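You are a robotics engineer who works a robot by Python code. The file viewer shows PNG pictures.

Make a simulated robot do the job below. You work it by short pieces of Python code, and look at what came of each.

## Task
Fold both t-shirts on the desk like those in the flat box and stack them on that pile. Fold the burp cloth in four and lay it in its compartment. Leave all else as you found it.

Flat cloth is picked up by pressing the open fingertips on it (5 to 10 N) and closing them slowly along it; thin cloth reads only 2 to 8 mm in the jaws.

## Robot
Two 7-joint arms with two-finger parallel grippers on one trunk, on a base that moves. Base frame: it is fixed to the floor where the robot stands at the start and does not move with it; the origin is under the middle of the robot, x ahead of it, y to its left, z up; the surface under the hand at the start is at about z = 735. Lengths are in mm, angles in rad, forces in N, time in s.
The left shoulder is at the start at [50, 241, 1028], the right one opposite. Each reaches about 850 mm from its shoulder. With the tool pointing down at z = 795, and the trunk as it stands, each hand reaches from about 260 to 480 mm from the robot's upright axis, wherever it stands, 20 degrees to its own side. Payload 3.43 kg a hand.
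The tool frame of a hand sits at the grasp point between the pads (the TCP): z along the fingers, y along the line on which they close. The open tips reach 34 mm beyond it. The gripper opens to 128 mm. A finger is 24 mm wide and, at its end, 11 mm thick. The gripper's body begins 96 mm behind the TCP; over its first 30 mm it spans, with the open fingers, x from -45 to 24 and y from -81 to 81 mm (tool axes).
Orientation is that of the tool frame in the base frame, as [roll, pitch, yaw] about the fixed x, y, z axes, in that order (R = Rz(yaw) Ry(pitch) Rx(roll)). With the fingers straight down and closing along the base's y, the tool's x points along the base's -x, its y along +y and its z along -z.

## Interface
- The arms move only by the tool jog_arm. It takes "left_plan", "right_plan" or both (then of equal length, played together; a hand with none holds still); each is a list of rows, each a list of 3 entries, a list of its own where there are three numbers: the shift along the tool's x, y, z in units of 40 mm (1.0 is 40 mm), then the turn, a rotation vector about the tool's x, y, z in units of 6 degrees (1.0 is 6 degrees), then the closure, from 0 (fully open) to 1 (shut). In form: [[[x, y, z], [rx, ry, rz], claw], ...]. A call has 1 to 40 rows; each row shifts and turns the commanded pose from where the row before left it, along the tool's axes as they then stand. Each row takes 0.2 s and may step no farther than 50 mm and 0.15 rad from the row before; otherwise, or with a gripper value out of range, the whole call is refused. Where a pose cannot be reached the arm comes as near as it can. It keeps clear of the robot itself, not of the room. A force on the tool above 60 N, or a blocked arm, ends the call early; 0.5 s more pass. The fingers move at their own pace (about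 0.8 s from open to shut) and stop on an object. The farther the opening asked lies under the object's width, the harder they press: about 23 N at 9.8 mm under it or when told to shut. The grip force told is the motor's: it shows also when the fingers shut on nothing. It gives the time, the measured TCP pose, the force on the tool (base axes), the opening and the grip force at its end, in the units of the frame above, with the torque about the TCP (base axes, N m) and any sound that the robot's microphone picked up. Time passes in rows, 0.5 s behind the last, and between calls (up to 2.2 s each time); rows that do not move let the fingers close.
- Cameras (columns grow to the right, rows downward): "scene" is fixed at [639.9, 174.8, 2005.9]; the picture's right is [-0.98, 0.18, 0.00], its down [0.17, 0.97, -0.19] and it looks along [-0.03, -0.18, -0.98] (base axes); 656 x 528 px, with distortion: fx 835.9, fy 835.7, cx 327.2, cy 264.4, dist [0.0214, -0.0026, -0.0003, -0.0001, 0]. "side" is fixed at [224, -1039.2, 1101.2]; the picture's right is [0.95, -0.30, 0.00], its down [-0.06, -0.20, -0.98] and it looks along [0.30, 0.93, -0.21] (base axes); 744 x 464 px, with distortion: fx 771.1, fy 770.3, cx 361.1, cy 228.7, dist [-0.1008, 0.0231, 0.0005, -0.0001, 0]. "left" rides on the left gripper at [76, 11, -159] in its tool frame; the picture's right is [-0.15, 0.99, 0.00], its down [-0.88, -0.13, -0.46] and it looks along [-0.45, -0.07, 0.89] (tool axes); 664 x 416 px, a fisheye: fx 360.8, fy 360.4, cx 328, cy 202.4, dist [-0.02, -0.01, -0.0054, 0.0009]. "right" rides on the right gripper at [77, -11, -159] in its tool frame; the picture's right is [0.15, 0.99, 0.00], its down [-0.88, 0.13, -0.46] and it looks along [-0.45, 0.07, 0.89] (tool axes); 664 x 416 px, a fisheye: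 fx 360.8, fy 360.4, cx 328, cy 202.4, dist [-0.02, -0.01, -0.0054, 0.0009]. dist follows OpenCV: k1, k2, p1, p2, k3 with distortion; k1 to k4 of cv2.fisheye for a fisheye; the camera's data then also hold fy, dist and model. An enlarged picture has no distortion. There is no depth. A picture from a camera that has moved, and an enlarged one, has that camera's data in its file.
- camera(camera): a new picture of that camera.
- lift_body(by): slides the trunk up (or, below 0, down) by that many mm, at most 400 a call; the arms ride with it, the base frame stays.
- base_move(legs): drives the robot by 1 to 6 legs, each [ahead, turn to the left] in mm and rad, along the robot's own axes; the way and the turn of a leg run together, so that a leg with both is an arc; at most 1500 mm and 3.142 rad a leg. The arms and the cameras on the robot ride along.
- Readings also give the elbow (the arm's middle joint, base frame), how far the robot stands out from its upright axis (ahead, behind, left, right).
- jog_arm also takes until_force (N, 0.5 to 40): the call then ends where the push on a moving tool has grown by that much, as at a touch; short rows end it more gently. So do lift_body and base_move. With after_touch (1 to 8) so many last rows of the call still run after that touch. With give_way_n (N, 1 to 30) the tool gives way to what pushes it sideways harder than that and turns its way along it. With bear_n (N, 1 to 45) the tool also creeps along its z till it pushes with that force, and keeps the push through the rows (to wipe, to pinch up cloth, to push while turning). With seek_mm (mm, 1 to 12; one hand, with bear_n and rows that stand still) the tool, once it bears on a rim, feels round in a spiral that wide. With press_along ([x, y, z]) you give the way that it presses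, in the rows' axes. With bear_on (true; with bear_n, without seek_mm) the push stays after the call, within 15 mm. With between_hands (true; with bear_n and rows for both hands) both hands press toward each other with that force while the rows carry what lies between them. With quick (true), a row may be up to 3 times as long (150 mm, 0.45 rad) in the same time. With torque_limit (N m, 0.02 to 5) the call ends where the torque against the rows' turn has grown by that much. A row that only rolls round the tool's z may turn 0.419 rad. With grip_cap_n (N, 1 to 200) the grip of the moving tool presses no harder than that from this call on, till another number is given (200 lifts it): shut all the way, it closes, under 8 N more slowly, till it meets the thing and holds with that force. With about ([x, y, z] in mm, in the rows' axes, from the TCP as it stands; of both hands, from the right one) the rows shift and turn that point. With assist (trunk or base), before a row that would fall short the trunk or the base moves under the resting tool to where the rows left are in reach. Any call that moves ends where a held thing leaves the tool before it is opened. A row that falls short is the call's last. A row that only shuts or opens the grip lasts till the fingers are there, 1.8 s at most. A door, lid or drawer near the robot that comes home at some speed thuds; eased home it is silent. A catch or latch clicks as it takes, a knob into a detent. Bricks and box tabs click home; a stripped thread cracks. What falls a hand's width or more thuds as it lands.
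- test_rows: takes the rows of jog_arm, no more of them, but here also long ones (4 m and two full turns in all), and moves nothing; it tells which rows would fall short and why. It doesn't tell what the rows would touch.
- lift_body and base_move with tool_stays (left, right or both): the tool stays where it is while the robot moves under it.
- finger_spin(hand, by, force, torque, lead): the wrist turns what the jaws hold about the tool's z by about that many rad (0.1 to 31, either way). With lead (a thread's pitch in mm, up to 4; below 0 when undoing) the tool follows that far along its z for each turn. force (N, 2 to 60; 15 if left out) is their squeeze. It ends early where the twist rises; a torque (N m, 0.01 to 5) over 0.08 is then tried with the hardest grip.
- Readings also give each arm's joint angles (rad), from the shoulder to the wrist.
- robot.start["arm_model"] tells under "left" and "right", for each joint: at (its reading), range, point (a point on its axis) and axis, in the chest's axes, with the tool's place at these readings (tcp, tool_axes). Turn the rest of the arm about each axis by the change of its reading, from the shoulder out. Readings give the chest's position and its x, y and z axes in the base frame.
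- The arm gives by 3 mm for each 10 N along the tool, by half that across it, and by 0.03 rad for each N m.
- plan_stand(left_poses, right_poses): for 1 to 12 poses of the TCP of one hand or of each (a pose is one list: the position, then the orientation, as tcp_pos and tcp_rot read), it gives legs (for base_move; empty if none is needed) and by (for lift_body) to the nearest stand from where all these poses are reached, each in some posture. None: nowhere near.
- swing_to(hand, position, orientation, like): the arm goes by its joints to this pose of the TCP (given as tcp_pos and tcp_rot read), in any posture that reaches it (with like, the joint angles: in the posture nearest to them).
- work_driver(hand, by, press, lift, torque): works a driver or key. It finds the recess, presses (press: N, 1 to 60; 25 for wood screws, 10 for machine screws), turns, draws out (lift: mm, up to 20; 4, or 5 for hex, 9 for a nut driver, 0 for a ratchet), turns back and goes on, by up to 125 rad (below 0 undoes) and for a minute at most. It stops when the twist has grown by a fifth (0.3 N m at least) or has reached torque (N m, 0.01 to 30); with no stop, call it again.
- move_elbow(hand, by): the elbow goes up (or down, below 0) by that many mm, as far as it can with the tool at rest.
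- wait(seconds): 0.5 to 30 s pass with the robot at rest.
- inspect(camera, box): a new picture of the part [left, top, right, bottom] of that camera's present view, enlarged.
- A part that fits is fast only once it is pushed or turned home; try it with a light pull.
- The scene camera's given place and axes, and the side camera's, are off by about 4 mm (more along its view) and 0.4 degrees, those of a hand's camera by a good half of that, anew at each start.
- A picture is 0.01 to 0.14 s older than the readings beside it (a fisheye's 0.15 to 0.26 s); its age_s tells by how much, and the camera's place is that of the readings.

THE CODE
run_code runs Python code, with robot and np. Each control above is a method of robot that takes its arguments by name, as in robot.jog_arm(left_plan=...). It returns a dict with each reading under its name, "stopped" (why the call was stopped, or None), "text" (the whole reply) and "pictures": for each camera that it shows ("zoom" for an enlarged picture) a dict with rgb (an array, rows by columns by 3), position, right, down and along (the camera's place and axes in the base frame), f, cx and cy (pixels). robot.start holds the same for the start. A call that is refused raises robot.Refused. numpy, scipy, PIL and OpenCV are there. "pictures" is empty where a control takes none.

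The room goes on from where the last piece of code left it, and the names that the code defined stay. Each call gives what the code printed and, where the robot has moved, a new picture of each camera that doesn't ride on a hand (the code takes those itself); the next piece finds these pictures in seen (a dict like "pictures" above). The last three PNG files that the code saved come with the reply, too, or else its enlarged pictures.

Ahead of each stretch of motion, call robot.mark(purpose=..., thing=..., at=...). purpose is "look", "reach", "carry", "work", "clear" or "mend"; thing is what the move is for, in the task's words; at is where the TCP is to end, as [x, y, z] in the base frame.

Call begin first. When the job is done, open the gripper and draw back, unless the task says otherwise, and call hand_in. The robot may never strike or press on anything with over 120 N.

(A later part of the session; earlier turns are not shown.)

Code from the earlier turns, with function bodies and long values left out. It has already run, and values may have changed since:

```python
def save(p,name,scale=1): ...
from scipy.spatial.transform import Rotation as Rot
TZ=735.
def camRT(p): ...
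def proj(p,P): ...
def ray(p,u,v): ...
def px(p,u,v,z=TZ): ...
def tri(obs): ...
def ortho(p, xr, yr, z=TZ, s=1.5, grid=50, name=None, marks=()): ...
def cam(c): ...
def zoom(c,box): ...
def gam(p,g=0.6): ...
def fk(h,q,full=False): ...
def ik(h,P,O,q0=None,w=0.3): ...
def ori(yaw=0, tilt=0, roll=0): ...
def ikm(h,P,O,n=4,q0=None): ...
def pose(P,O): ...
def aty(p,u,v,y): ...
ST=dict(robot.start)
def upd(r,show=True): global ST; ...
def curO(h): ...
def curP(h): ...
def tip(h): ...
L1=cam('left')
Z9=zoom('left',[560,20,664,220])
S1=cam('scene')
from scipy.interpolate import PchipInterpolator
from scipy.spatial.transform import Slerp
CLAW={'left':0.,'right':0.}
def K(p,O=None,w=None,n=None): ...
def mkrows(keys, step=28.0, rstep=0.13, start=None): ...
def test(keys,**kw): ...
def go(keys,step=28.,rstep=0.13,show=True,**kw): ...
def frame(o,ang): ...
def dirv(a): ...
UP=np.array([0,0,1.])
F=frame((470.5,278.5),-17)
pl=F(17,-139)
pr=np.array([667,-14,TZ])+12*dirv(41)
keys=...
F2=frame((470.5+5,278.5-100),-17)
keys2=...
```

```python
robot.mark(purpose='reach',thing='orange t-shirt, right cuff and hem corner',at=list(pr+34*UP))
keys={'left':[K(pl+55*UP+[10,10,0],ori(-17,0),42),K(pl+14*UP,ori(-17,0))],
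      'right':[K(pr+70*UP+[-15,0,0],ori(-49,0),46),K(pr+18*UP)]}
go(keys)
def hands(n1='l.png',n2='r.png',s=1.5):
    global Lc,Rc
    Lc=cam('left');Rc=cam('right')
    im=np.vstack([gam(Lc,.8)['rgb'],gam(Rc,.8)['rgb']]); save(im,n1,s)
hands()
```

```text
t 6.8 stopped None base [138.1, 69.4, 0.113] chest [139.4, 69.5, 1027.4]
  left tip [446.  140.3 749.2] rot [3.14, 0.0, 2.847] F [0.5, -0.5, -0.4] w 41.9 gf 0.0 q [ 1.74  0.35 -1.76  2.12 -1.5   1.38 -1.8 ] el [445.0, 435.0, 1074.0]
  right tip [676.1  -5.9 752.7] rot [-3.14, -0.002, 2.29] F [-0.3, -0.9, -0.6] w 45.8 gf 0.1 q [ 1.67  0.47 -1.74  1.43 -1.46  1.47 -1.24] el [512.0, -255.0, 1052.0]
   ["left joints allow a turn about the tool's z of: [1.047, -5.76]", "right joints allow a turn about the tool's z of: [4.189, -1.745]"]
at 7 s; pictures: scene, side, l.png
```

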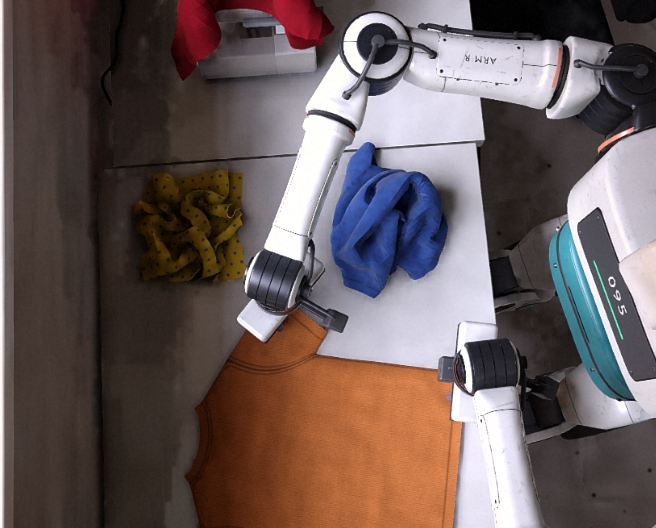

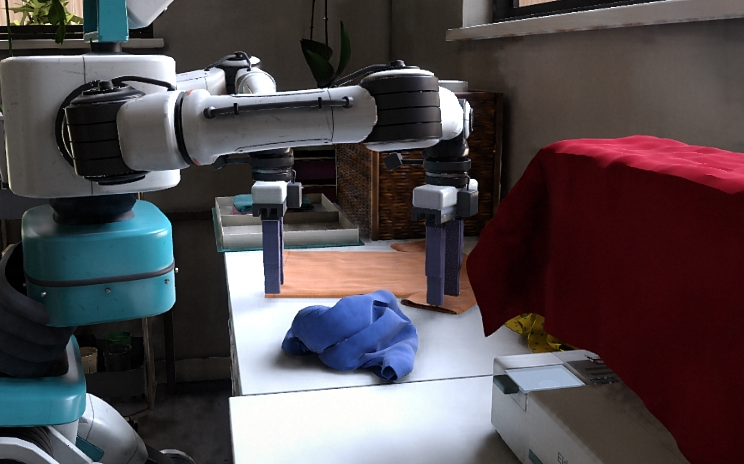

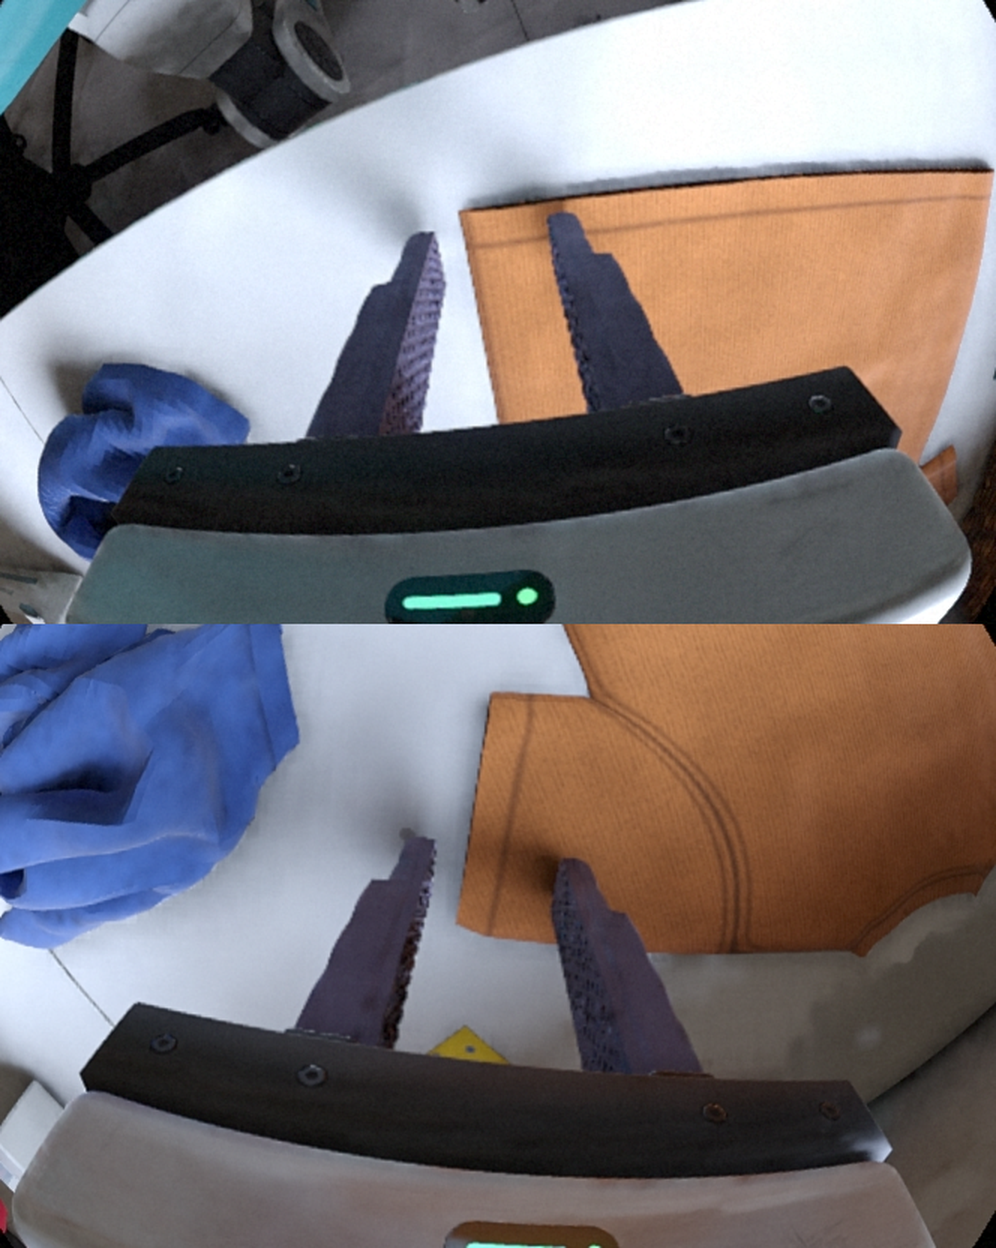

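```python
def still(h,n,claw=None):
    c=CLAW[h] if claw is None else claw
    return [[[0,0,0],[0,0,0],float(c)] for _ in range(n)]
def pinch(hs,f=7,pre=5,n=8,down=0,shift=None,post=2,**kw):
    # down: mm moved along tool z in the first row; shift {hand: mm along tool y during closing}
    pl_={}
    for h in hs:
        c0=CLAW[h]; dn=down[h] if isinstance(down,dict) else down
        sh=(shift or {}).get(h,0)
        rows=[[[0,0,dn/40],[0,0,0],float(c0)]]+still(h,pre)
        rows+=[[[0,sh/40/n,0],[0,0,0],float(c0+(1-c0)*(i+1)/n)] for i in range(n)]
        rows+=still(h,post,1.0)
        pl_[h+'_plan']=rows; CLAW[h]=1.0
    return upd(robot.jog_arm(**pl_,bear_n=f,**kw))
robot.mark(purpose='reach',thing='orange t-shirt, right cuff and hem corner',at=list(pr+34*UP))
pinch(['left','right'],down={'left':8,'right':11})
hands()
save(zoom('side',[240,220,490,340]),'z.png',1.3)
```

```text
t 11.3 stopped None base [138.1, 69.4, 0.113] chest [138.9, 69.6, 1027.4]
  left tip [446.5 141.1 737.4] rot [-3.142, 0.005, 2.843] F [0.9, 0.5, 6.8] w 4.1 gf 23.5 q [ 1.72  0.35 -1.78  2.12 -1.54  1.37 -1.8 ] el [446.0, 436.0, 1067.0]
  right tip [676.6  -5.2 737.3] rot [3.133, 0.0, 2.29] F [1.2, -0.1, 7.2] w 4.6 gf 23.0 q [ 1.64  0.48 -1.74  1.43 -1.49  1.43 -1.23] el [512.0, -257.0, 1044.0]
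   ["left joints allow a turn about the tool's z of: [1.047, -5.585]", "right joints allow a turn about the tool's z of: [4.189, -1.745]"]
at 11 s; pictures: scene, side, l.png, z.png
```

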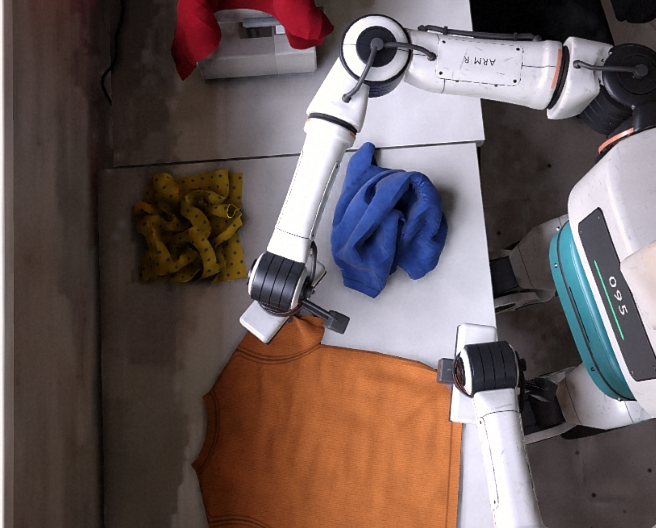

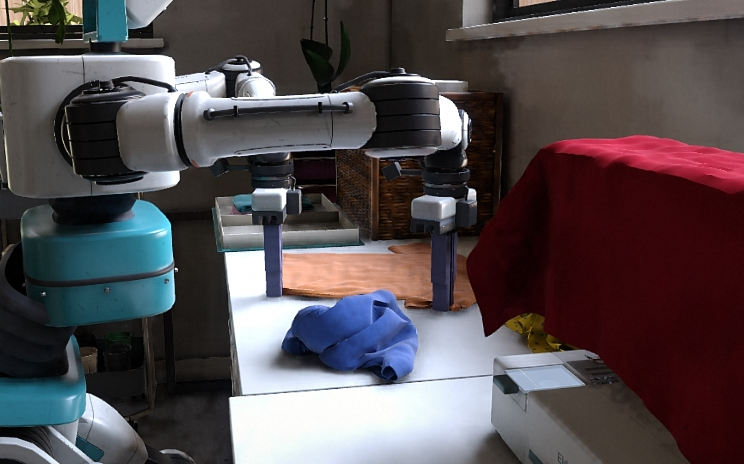

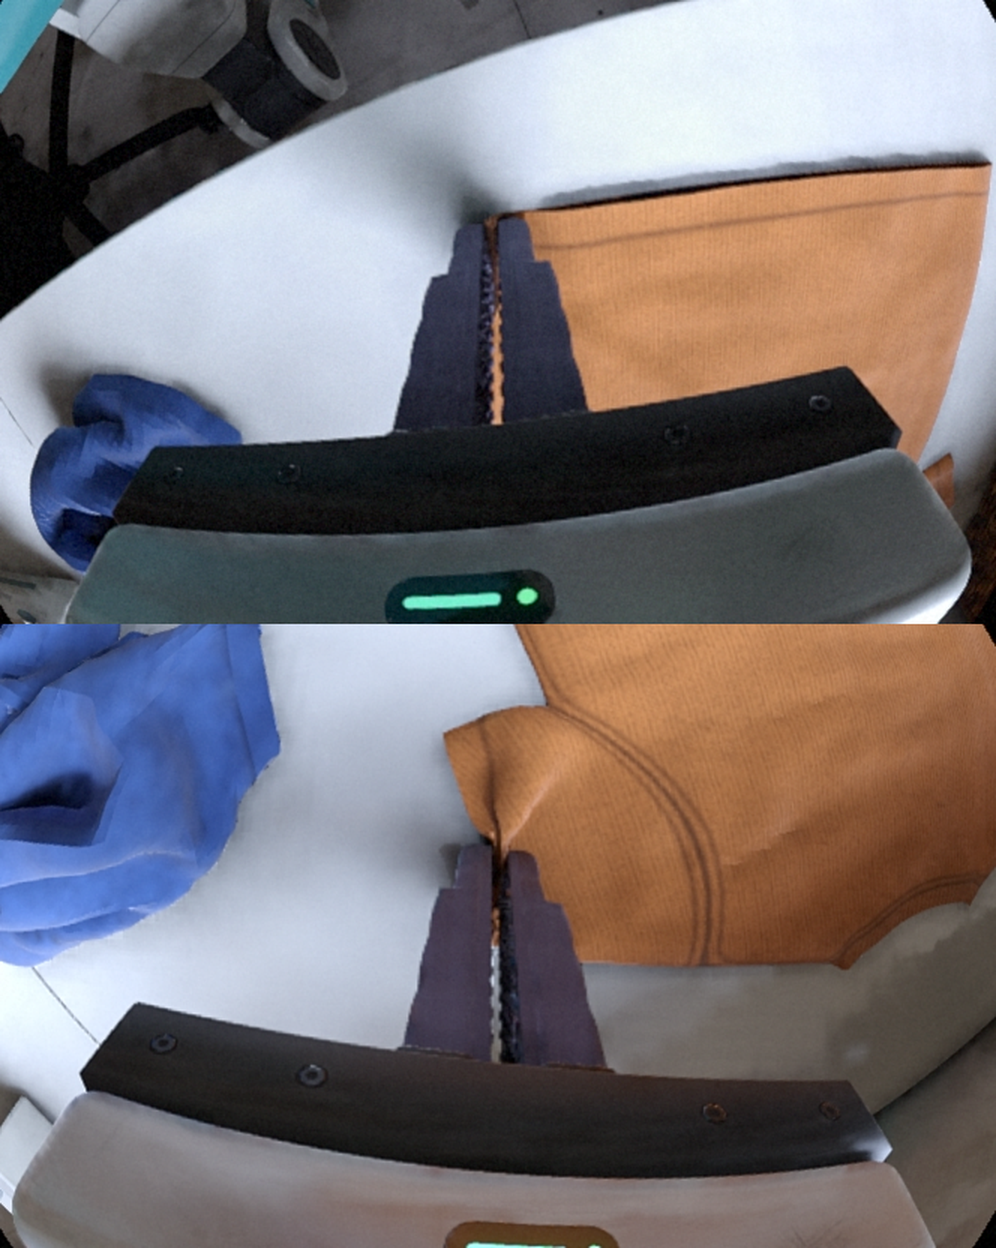

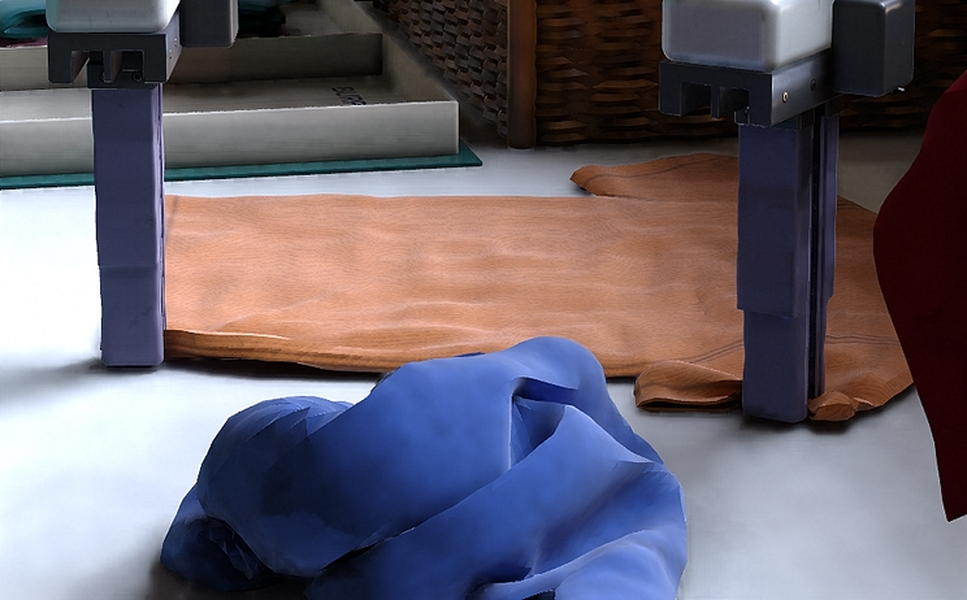

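```python
a,b=tip('left'),tip('right')
robot.mark(purpose='work',thing='orange t-shirt: draw it clear of the basket',at=list(b+[-4,-85,46]))
go({'left':[K(a+[-2,-15,8],n=2),K(a+[-4,-85,10])],'right':[K(b+[-2,-15,10],n=2),K(b+[-4,-85,12])]},step=16)
def top(name='t.png',xr=(330,950),yr=(-320,400),z=740,s=1.5,marks=(),g=.8):
    global Sc
    Sc=cam('scene'); return ortho(gam(Sc,g),xr,yr,z=z,name=name,s=s,marks=marks)
top()
Zl=zoom('left',[300,0,664,416])
ortho(Zl,(330,950),(-100,500),z=740,name='a.png')
```

```text
t 13.2 stopped None base [138.1, 69.4, 0.113] chest [139.6, 69.6, 1027.4]
  left tip [442.8  55.8 744.6] rot [3.142, 0.002, 2.845] F [1.0, -0.3, -2.1] w 4.1 gf 22.5 q [ 1.7   0.07 -1.72  1.92 -1.5   1.4  -1.71] el [469.0, 351.0, 1066.0]
  right tip [671.3 -91.1 746.2] rot [-3.142, -0.004, 2.29] F [-0.2, -1.0, -1.8] w 4.4 gf 23.2 q [ 1.66  0.71 -1.74  1.56 -1.5   1.46 -1.34] el [482.0, -323.0, 1047.0]
   ["left joints allow a turn about the tool's z of: [1.222, -5.061]", "right joints allow a turn about the tool's z of: [4.363, -1.571]"]
at 13 s; pictures: scene, side, t.png, a.png
```

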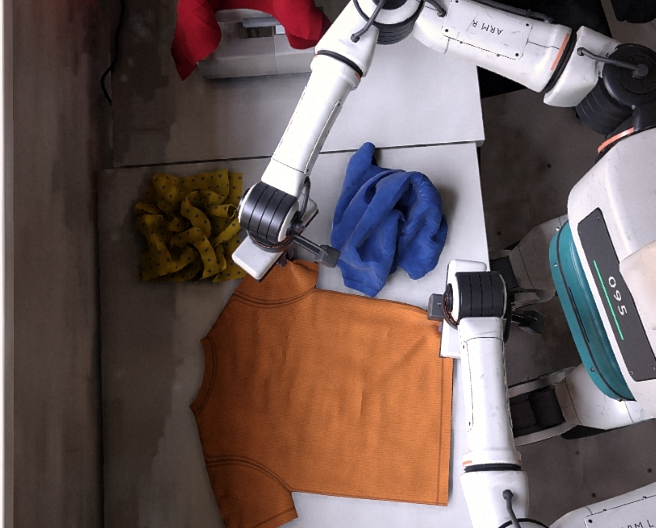

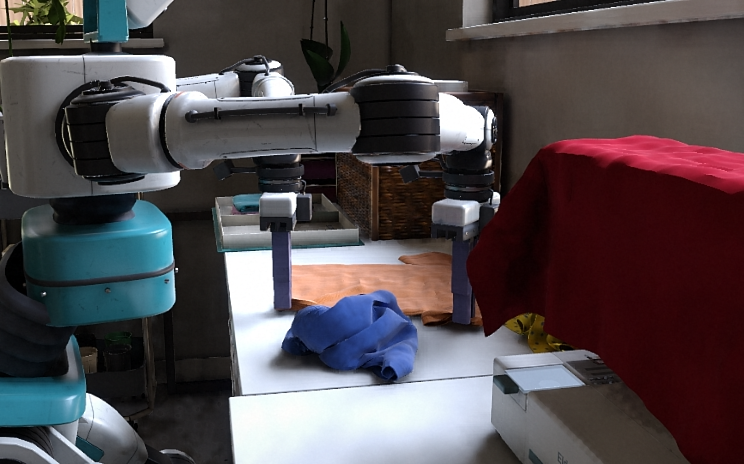

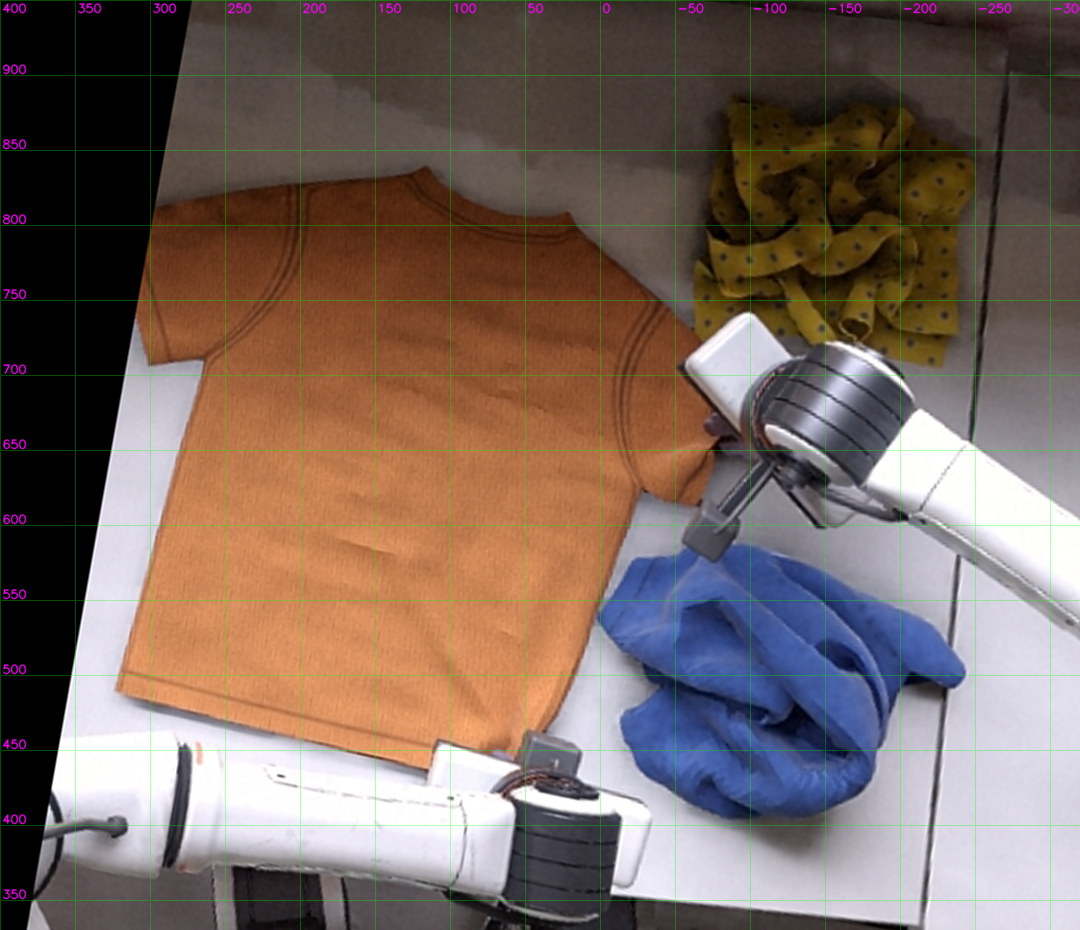

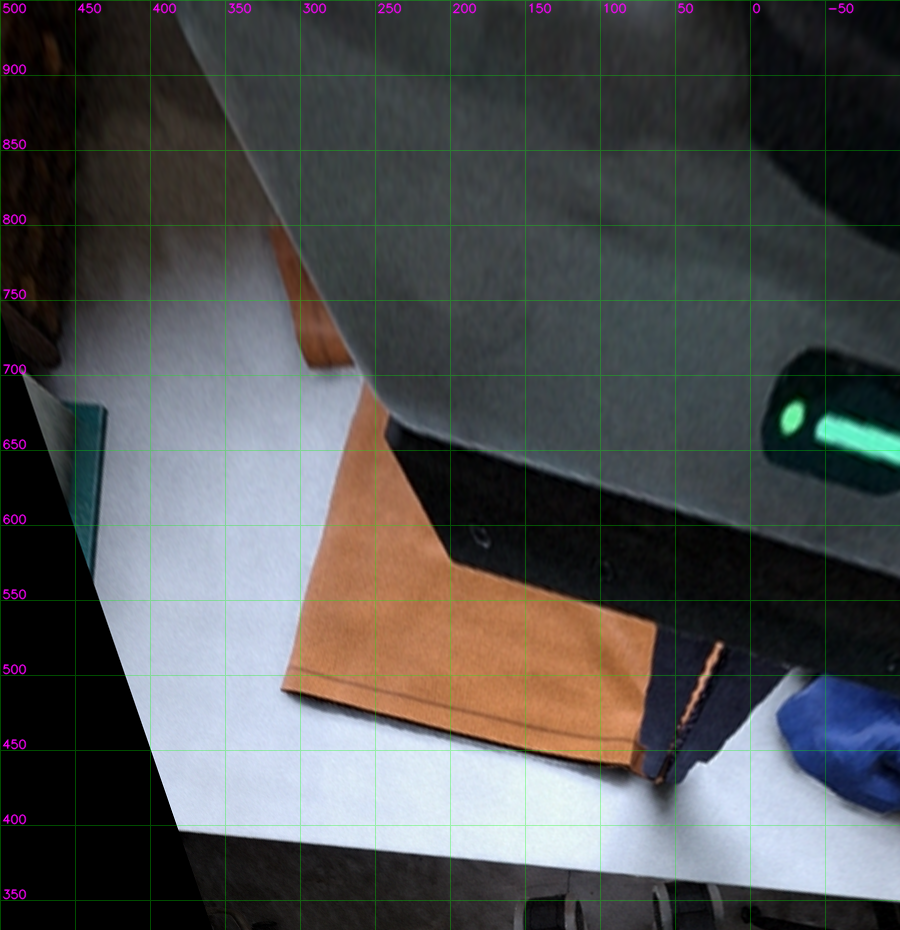

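```python
F=frame((448,180),-16.6)
keys={'left':[K(F(29,-114,22),ori(-17,0,-5)),K(F(28,-88,34),ori(-17,0,-18)),K(F(27,-68,30),ori(-17,0,-30)),K(F(27,-57,22),ori(-17,0,-38))],
      'right':[K(F(291,-168,62),ori(-40,3,-3)),K(F(291,-88,100),ori(-17,8,-8)),K(F(291,-15,68),ori(5,10,-15)),K(F(291,20,24),ori(15,12,-22))]}
test(keys,step=22)
```

```text
15 rows: every row is in reach
at 13 s; pictures: scene, side
```

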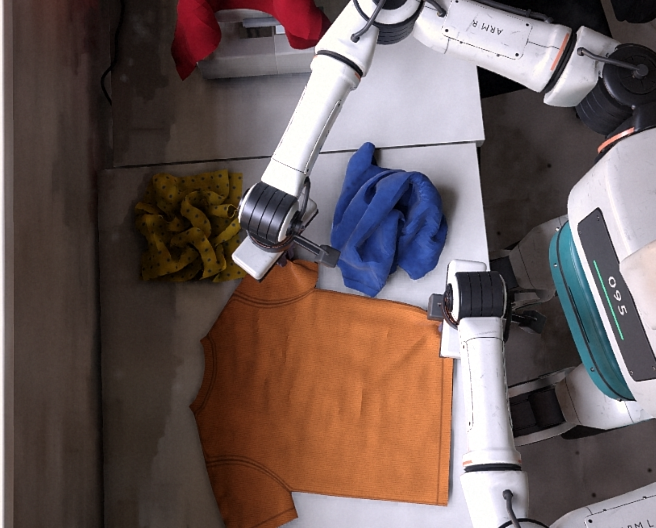

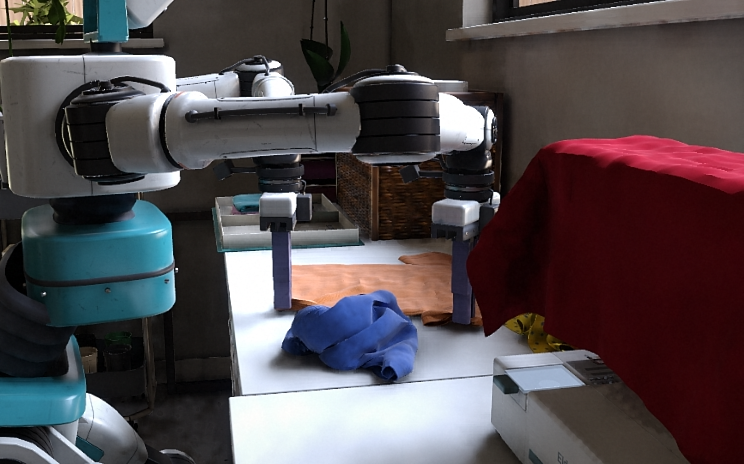

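```python
robot.mark(purpose='work',thing='orange t-shirt: fold the right side in',at=list(F(291,20,56)))
go(keys,step=22)
top()
hands()
save(zoom('side',[240,200,490,340]),'z.png',1.3)
```

```text
t 16.6 stopped None base [138.1, 69.4, 0.113] chest [139.6, 69.8, 1027.8]
  left tip [457.8 117.6 756. ] rot [-2.48, -0.003, 2.845] F [-0.1, 0.0, -1.0] w 3.9 gf 23.4 q [ 1.38  0.78 -1.55  2.05 -1.26  1.06 -2.42] el [369.0, 542.0, 984.0]
  right tip [733.5 115.9 758.1] rot [-2.751, 0.21, -2.882] F [-1.0, 0.6, -1.3] w 4.1 gf 23.2 q [ 1.66 -0.19 -1.86  0.84 -1.71  1.57 -2.22] el [506.0, -54.0, 1047.0]
   ["left joints allow a turn about the tool's z of: [0.524, -6.283]", "right joints allow a turn about the tool's z of: [5.236, -0.698]"]
at 17 s; pictures: scene, side, t.png, l.png, z.png
```

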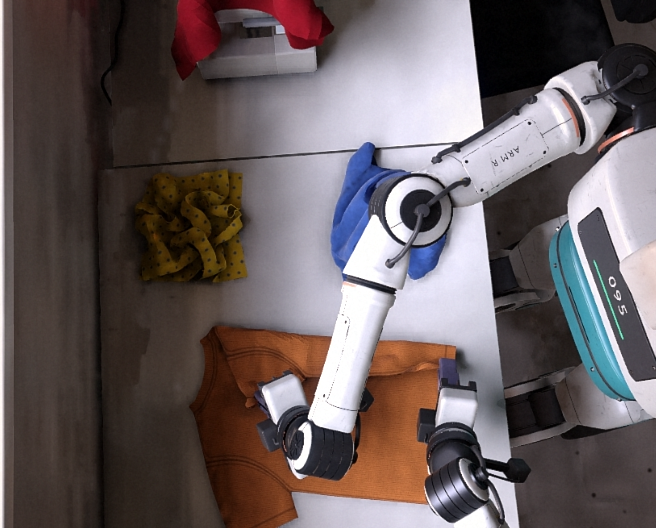

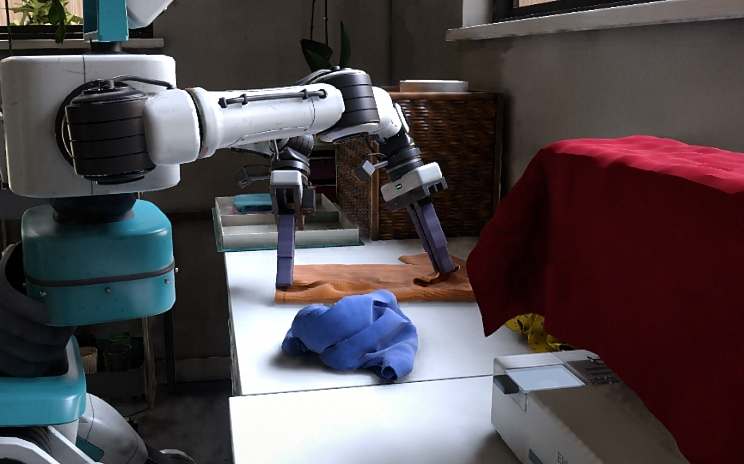

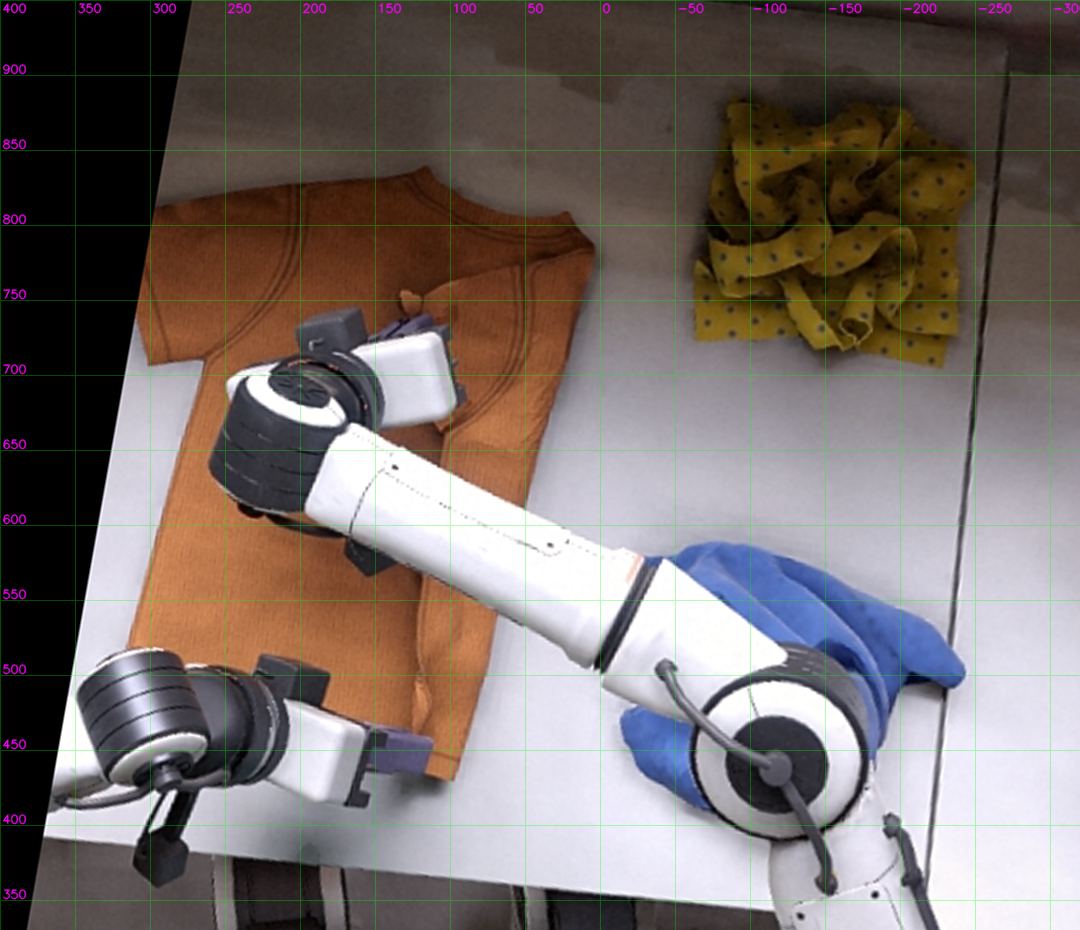

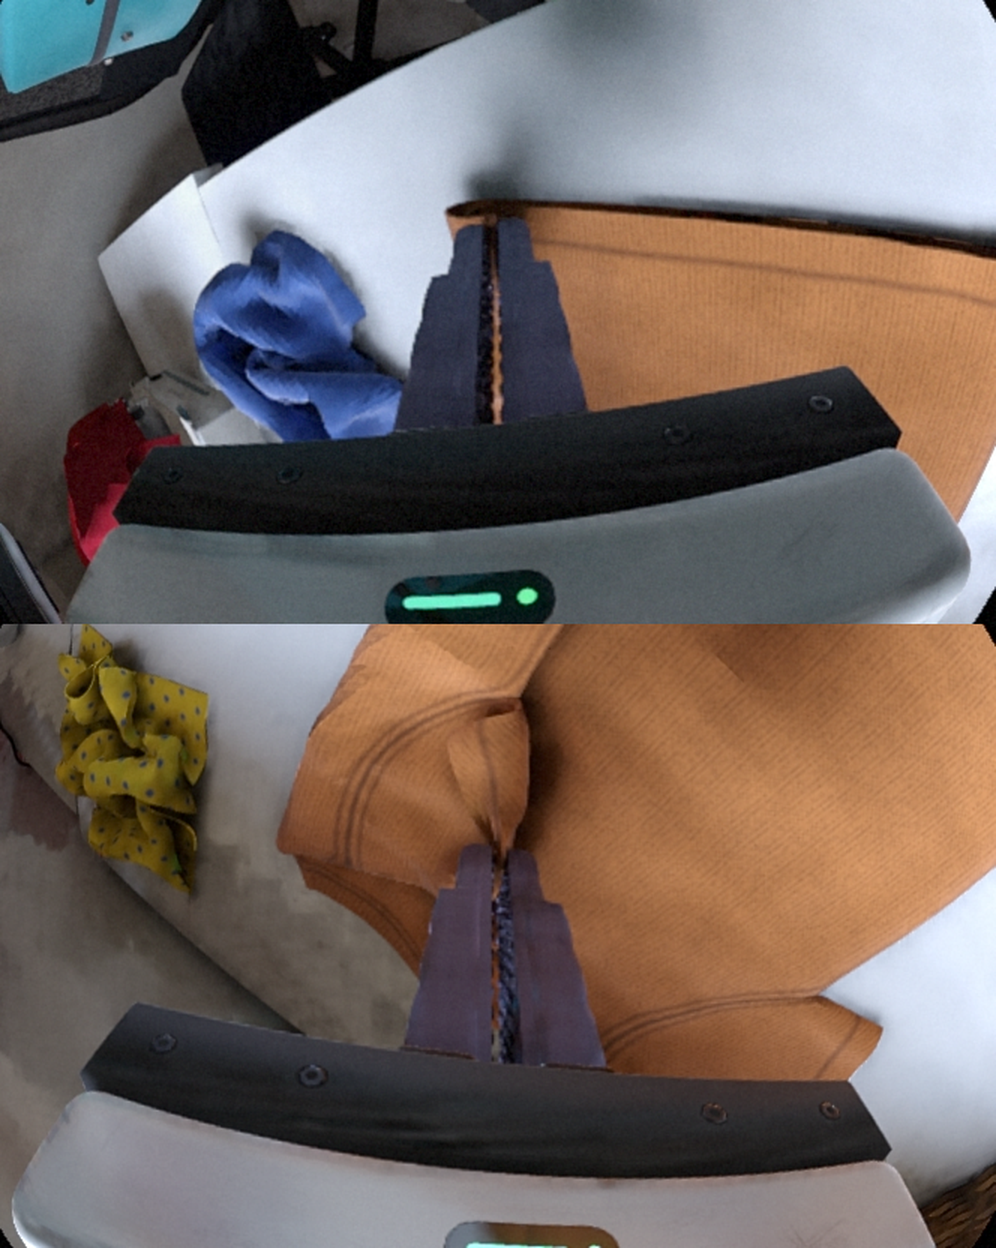

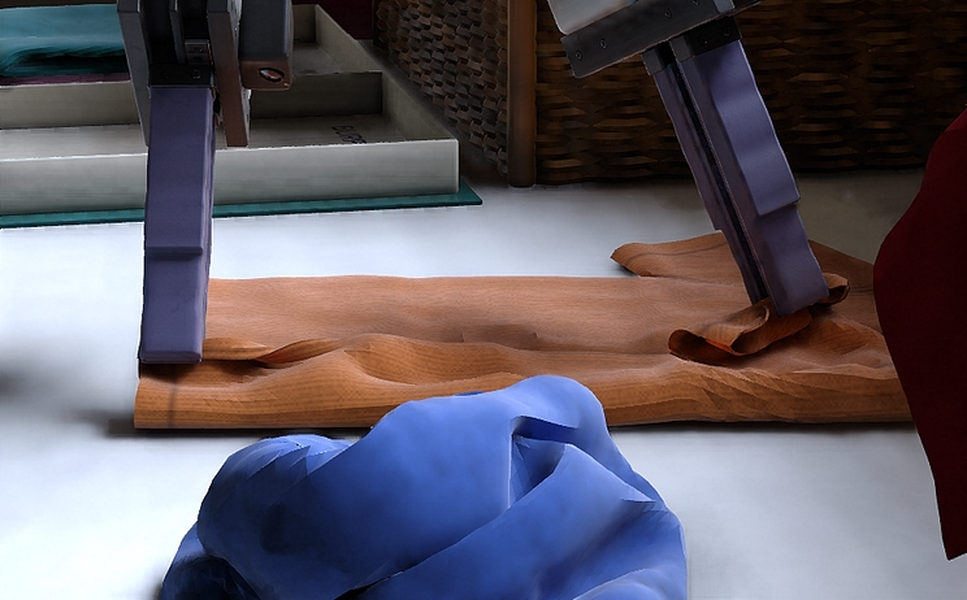

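```python
robot.mark(purpose='clear',thing='orange t-shirt',at=list(F(291,60,100)))
k1={'left':[K(F(27,-52,25),None,24,n=3),K(F(27,-22,26),None,30,n=3),K(F(35,0,60),ori(-12,0,-28),40)],
    'right':[K(F(291,24,26),None,28,n=3),K(F(286,58,26),ori(15,16,-12),34,n=3),K(F(275,55,70),ori(10,16,-4),40)]}
test(k1,step=22)
pl=np.array([789,305,TZ])
k2={'left':[K([640,280,840],ori(5,8),46),K(pl+[-12,0,55],ori(12,11)),K(pl+20*UP)],
    'right':[K([630,-40,880],ori(0,5)),K([575,-150,890],ori(0,0)),K([560,-175,890])]}
kk={h:k1[h]+k2[h] for h in k1}
r=test(kk,step=30)
if 'every row' in r['text']:
    go(k1,step=22,show=False)
    robot.mark(purpose='reach',thing='orange t-shirt, left cuff',at=list(pl+34*UP))
    go(k2,step=32)
    top(); hands()
```

```text
9 rows: every row is in reach
23 rows: every row is in reach
t 22.6 stopped None base [138.1, 69.4, 0.113] chest [139.6, 69.4, 1027.8]
  left tip [788.4 304.6 753.5] rot [3.14, 0.185, -2.93] F [1.6, -1.4, -0.9] w 46.0 gf 0.0 q [ 1.6   0.24 -1.69  0.79 -1.59  1.37 -2.48] el [460.0, 403.0, 1034.0]
  right tip [ 560.6 -176.1  889.1] rot [-3.138, 0.003, -3.14] F [0.2, -0.4, -2.4] w 40.0 gf 0.0 q [ 1.94  1.1  -1.57  1.98 -1.29  1.8  -2.12] el [393.0, -414.0, 1085.0]
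   ["left joints allow a turn about the tool's z of: [0.524, -5.411]", "right joints allow a turn about the tool's z of: [5.236, -0.873]"]
at 23 s; pictures: scene, side, t.png, l.png
```

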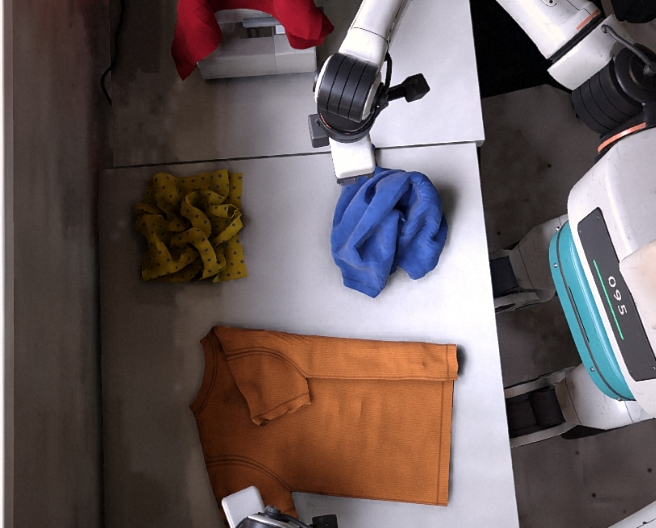

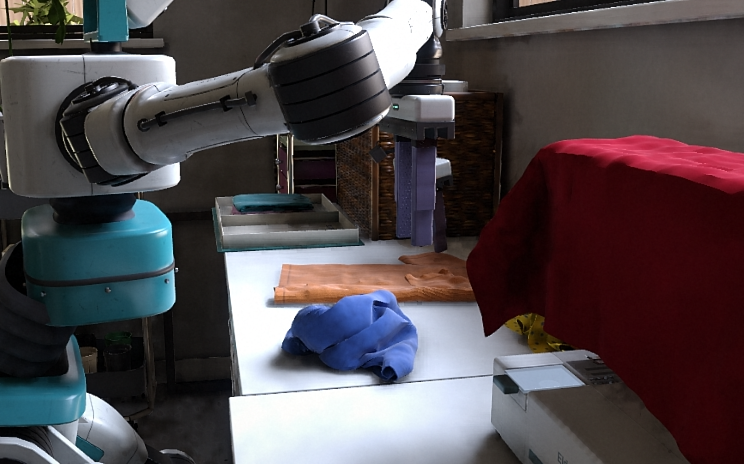

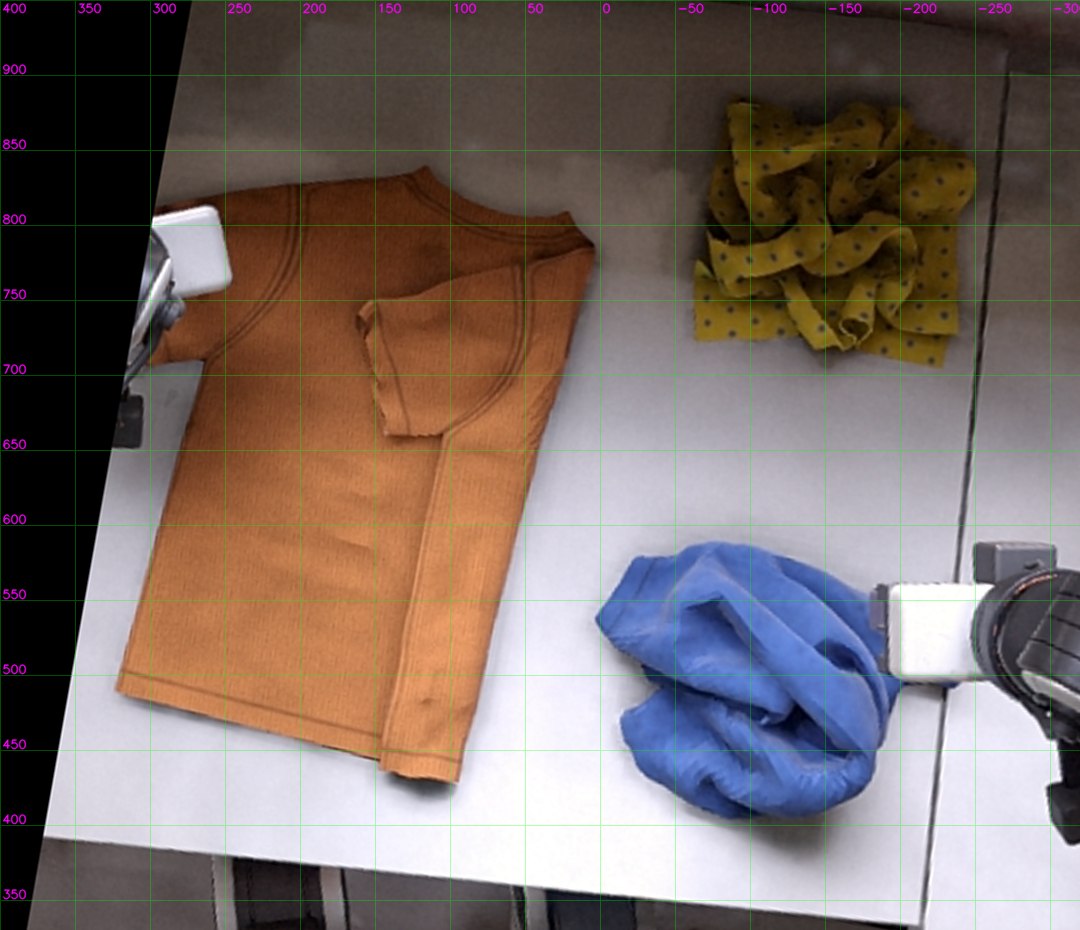

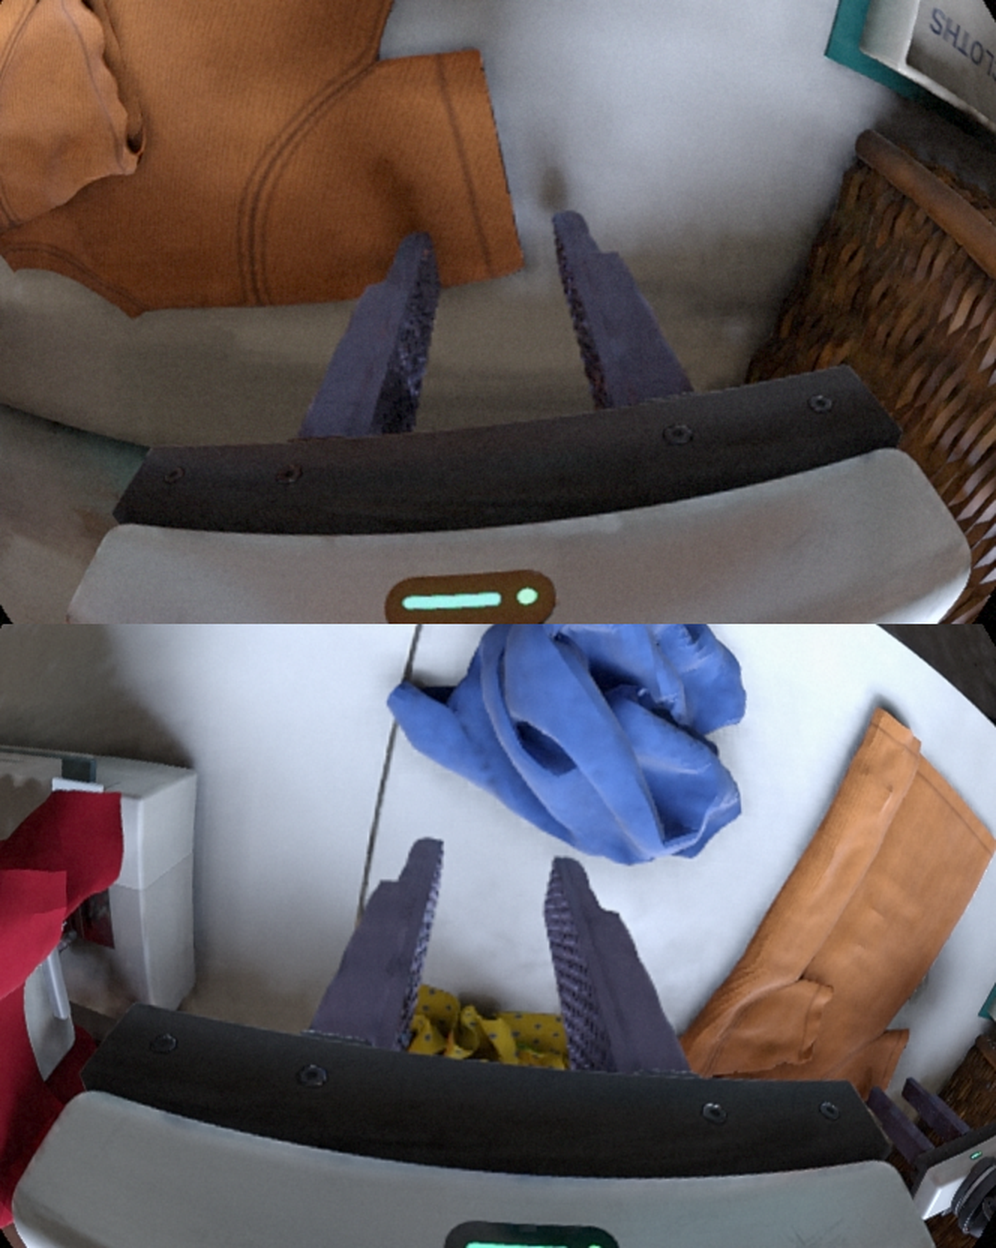

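```python
pinch(['left'],down=12,pre=4,shift={'left':-16})
a=tip('left')
def uv(F,p):
    o=F(0,0); return np.array([(p-o)@(F(1,0)-o),(p-o)@(F(0,1)-o)]).round(1)
print(uv(F,a))
hands()
```

```text
t 25.8 stopped None base [138.1, 69.4, 0.113] chest [139.0, 69.4, 1027.8]
  left tip [796.1 291.1 739.2] rot [-3.142, 0.192, -2.932] F [1.5, 1.7, 8.2] w 3.7 gf 23.4 q [ 1.57  0.18 -1.69  0.72 -1.6   1.34 -2.49] el [465.0, 385.0, 1025.0]
  right tip [ 560.3 -175.8  889.3] rot [-3.136, 0.002, -3.14] F [-0.8, -0.6, -1.1] w 40.0 gf 0.0 q [ 1.94  1.1  -1.57  1.98 -1.29  1.8  -2.12] el [393.0, -413.0, 1085.0]
   ["left joints allow a turn about the tool's z of: [0.524, -5.411]"]
[301.9 205.9]
at 26 s; pictures: scene, side, l.png
```

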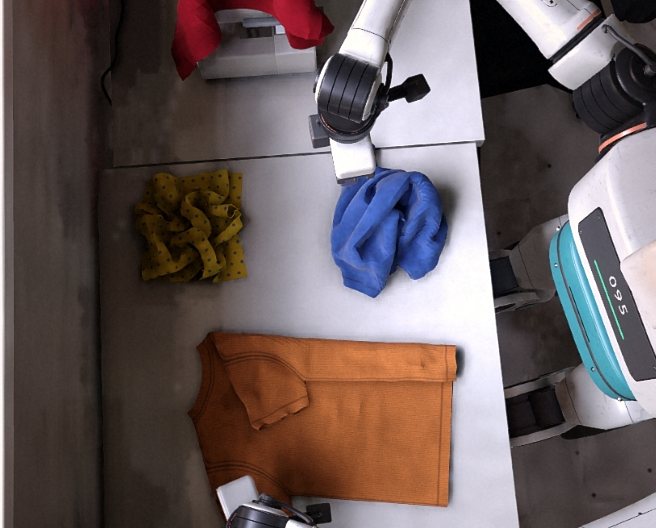

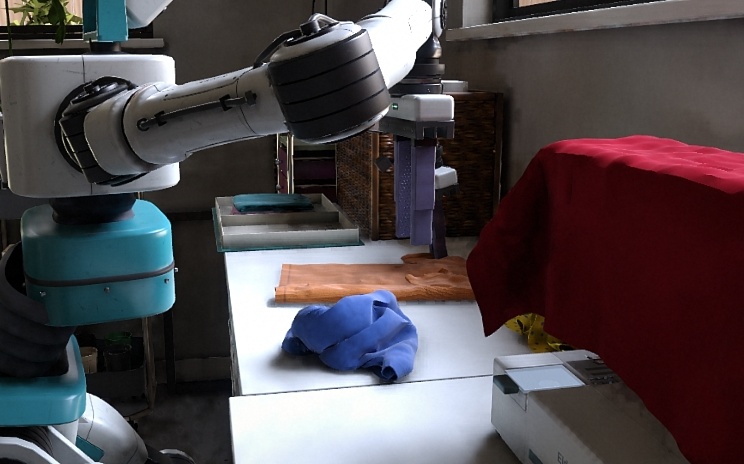

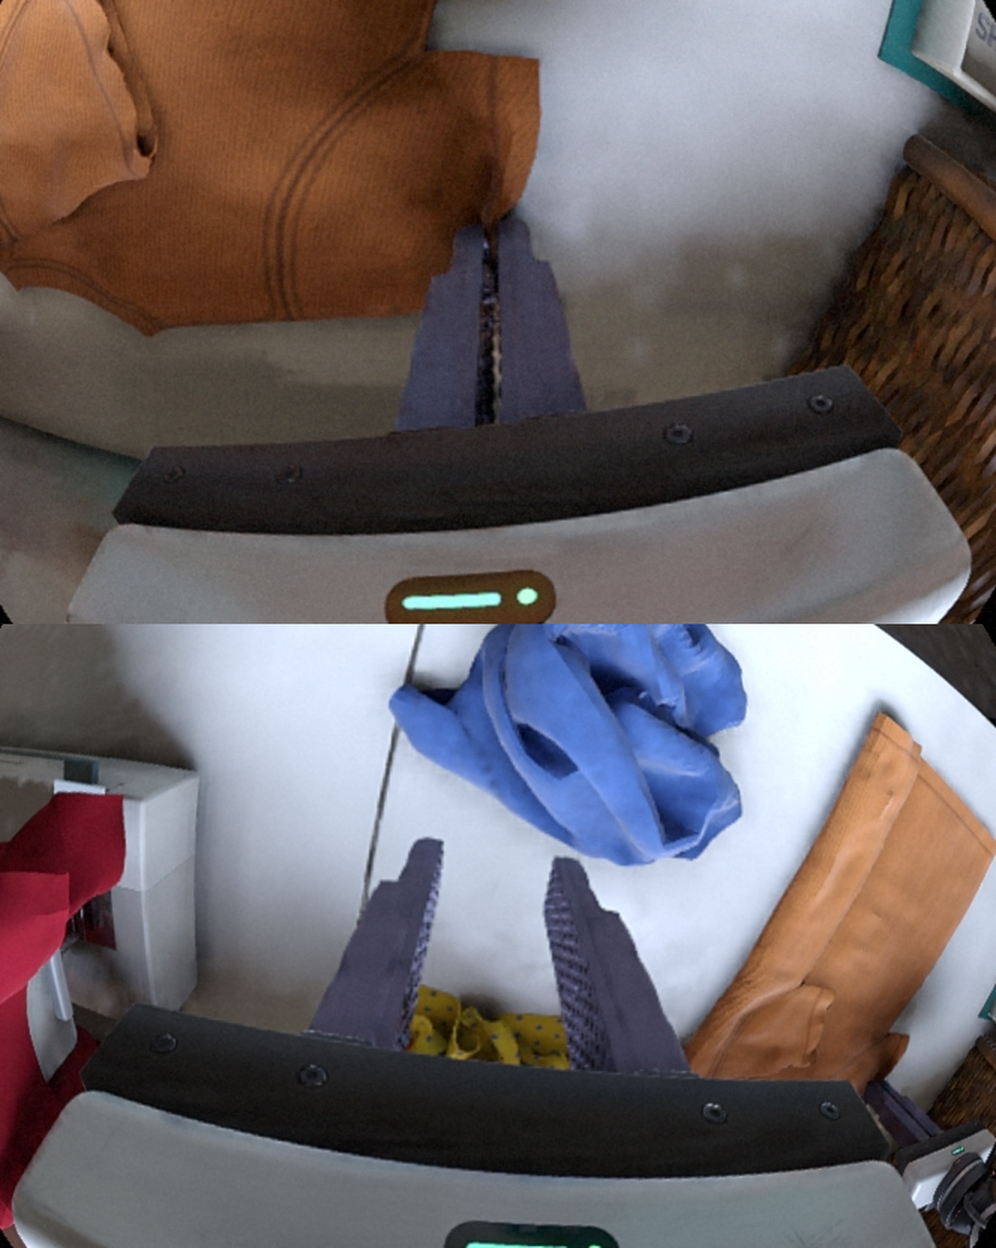

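```python
F=frame((449,182),-15.6); print(uv(F,a))
keys={'left':[K(F(303,172,58),ori(5,13,3)),K(F(302,98,96),ori(-16,16,8)),K(F(302,30,68),ori(-35,14,12)),K(F(302,-4,28),ori(-44,14,14))]}
r=test(keys,step=22)
if 'every row' in r['text']:
    robot.mark(purpose='work',thing='orange t-shirt: fold the left sleeve in',at=list(F(302,0,60)))
    go(keys,step=22); top(); hands()
```

```text
[305.  198.4]
14 rows: every row is in reach
t 29.1 stopped None base [138.1, 69.4, 0.113] chest [139.5, 69.5, 1027.8]
  left tip [737.5  96.4 758.7] rot [2.899, 0.236, 2.375] F [1.3, -0.1, -1.4] w 3.5 gf 22.8 q [ 1.65  0.01 -1.74  1.14 -1.73  1.29 -2.81] el [472.0, 333.0, 1048.0]
  right tip [ 560.8 -175.7  889.1] rot [-3.136, 0.002, -3.14] F [-1.6, 0.0, -0.6] w 40.0 gf 0.1 q [ 1.94  1.1  -1.57  1.98 -1.29  1.8  -2.12] el [393.0, -413.0, 1085.0]
   ["left joints allow a turn about the tool's z of: [0.175, -5.934]"]
  !! left off by [-1.3 -0.5 -4.3]
at 29 s; pictures: scene, side, t.png, l.png
```

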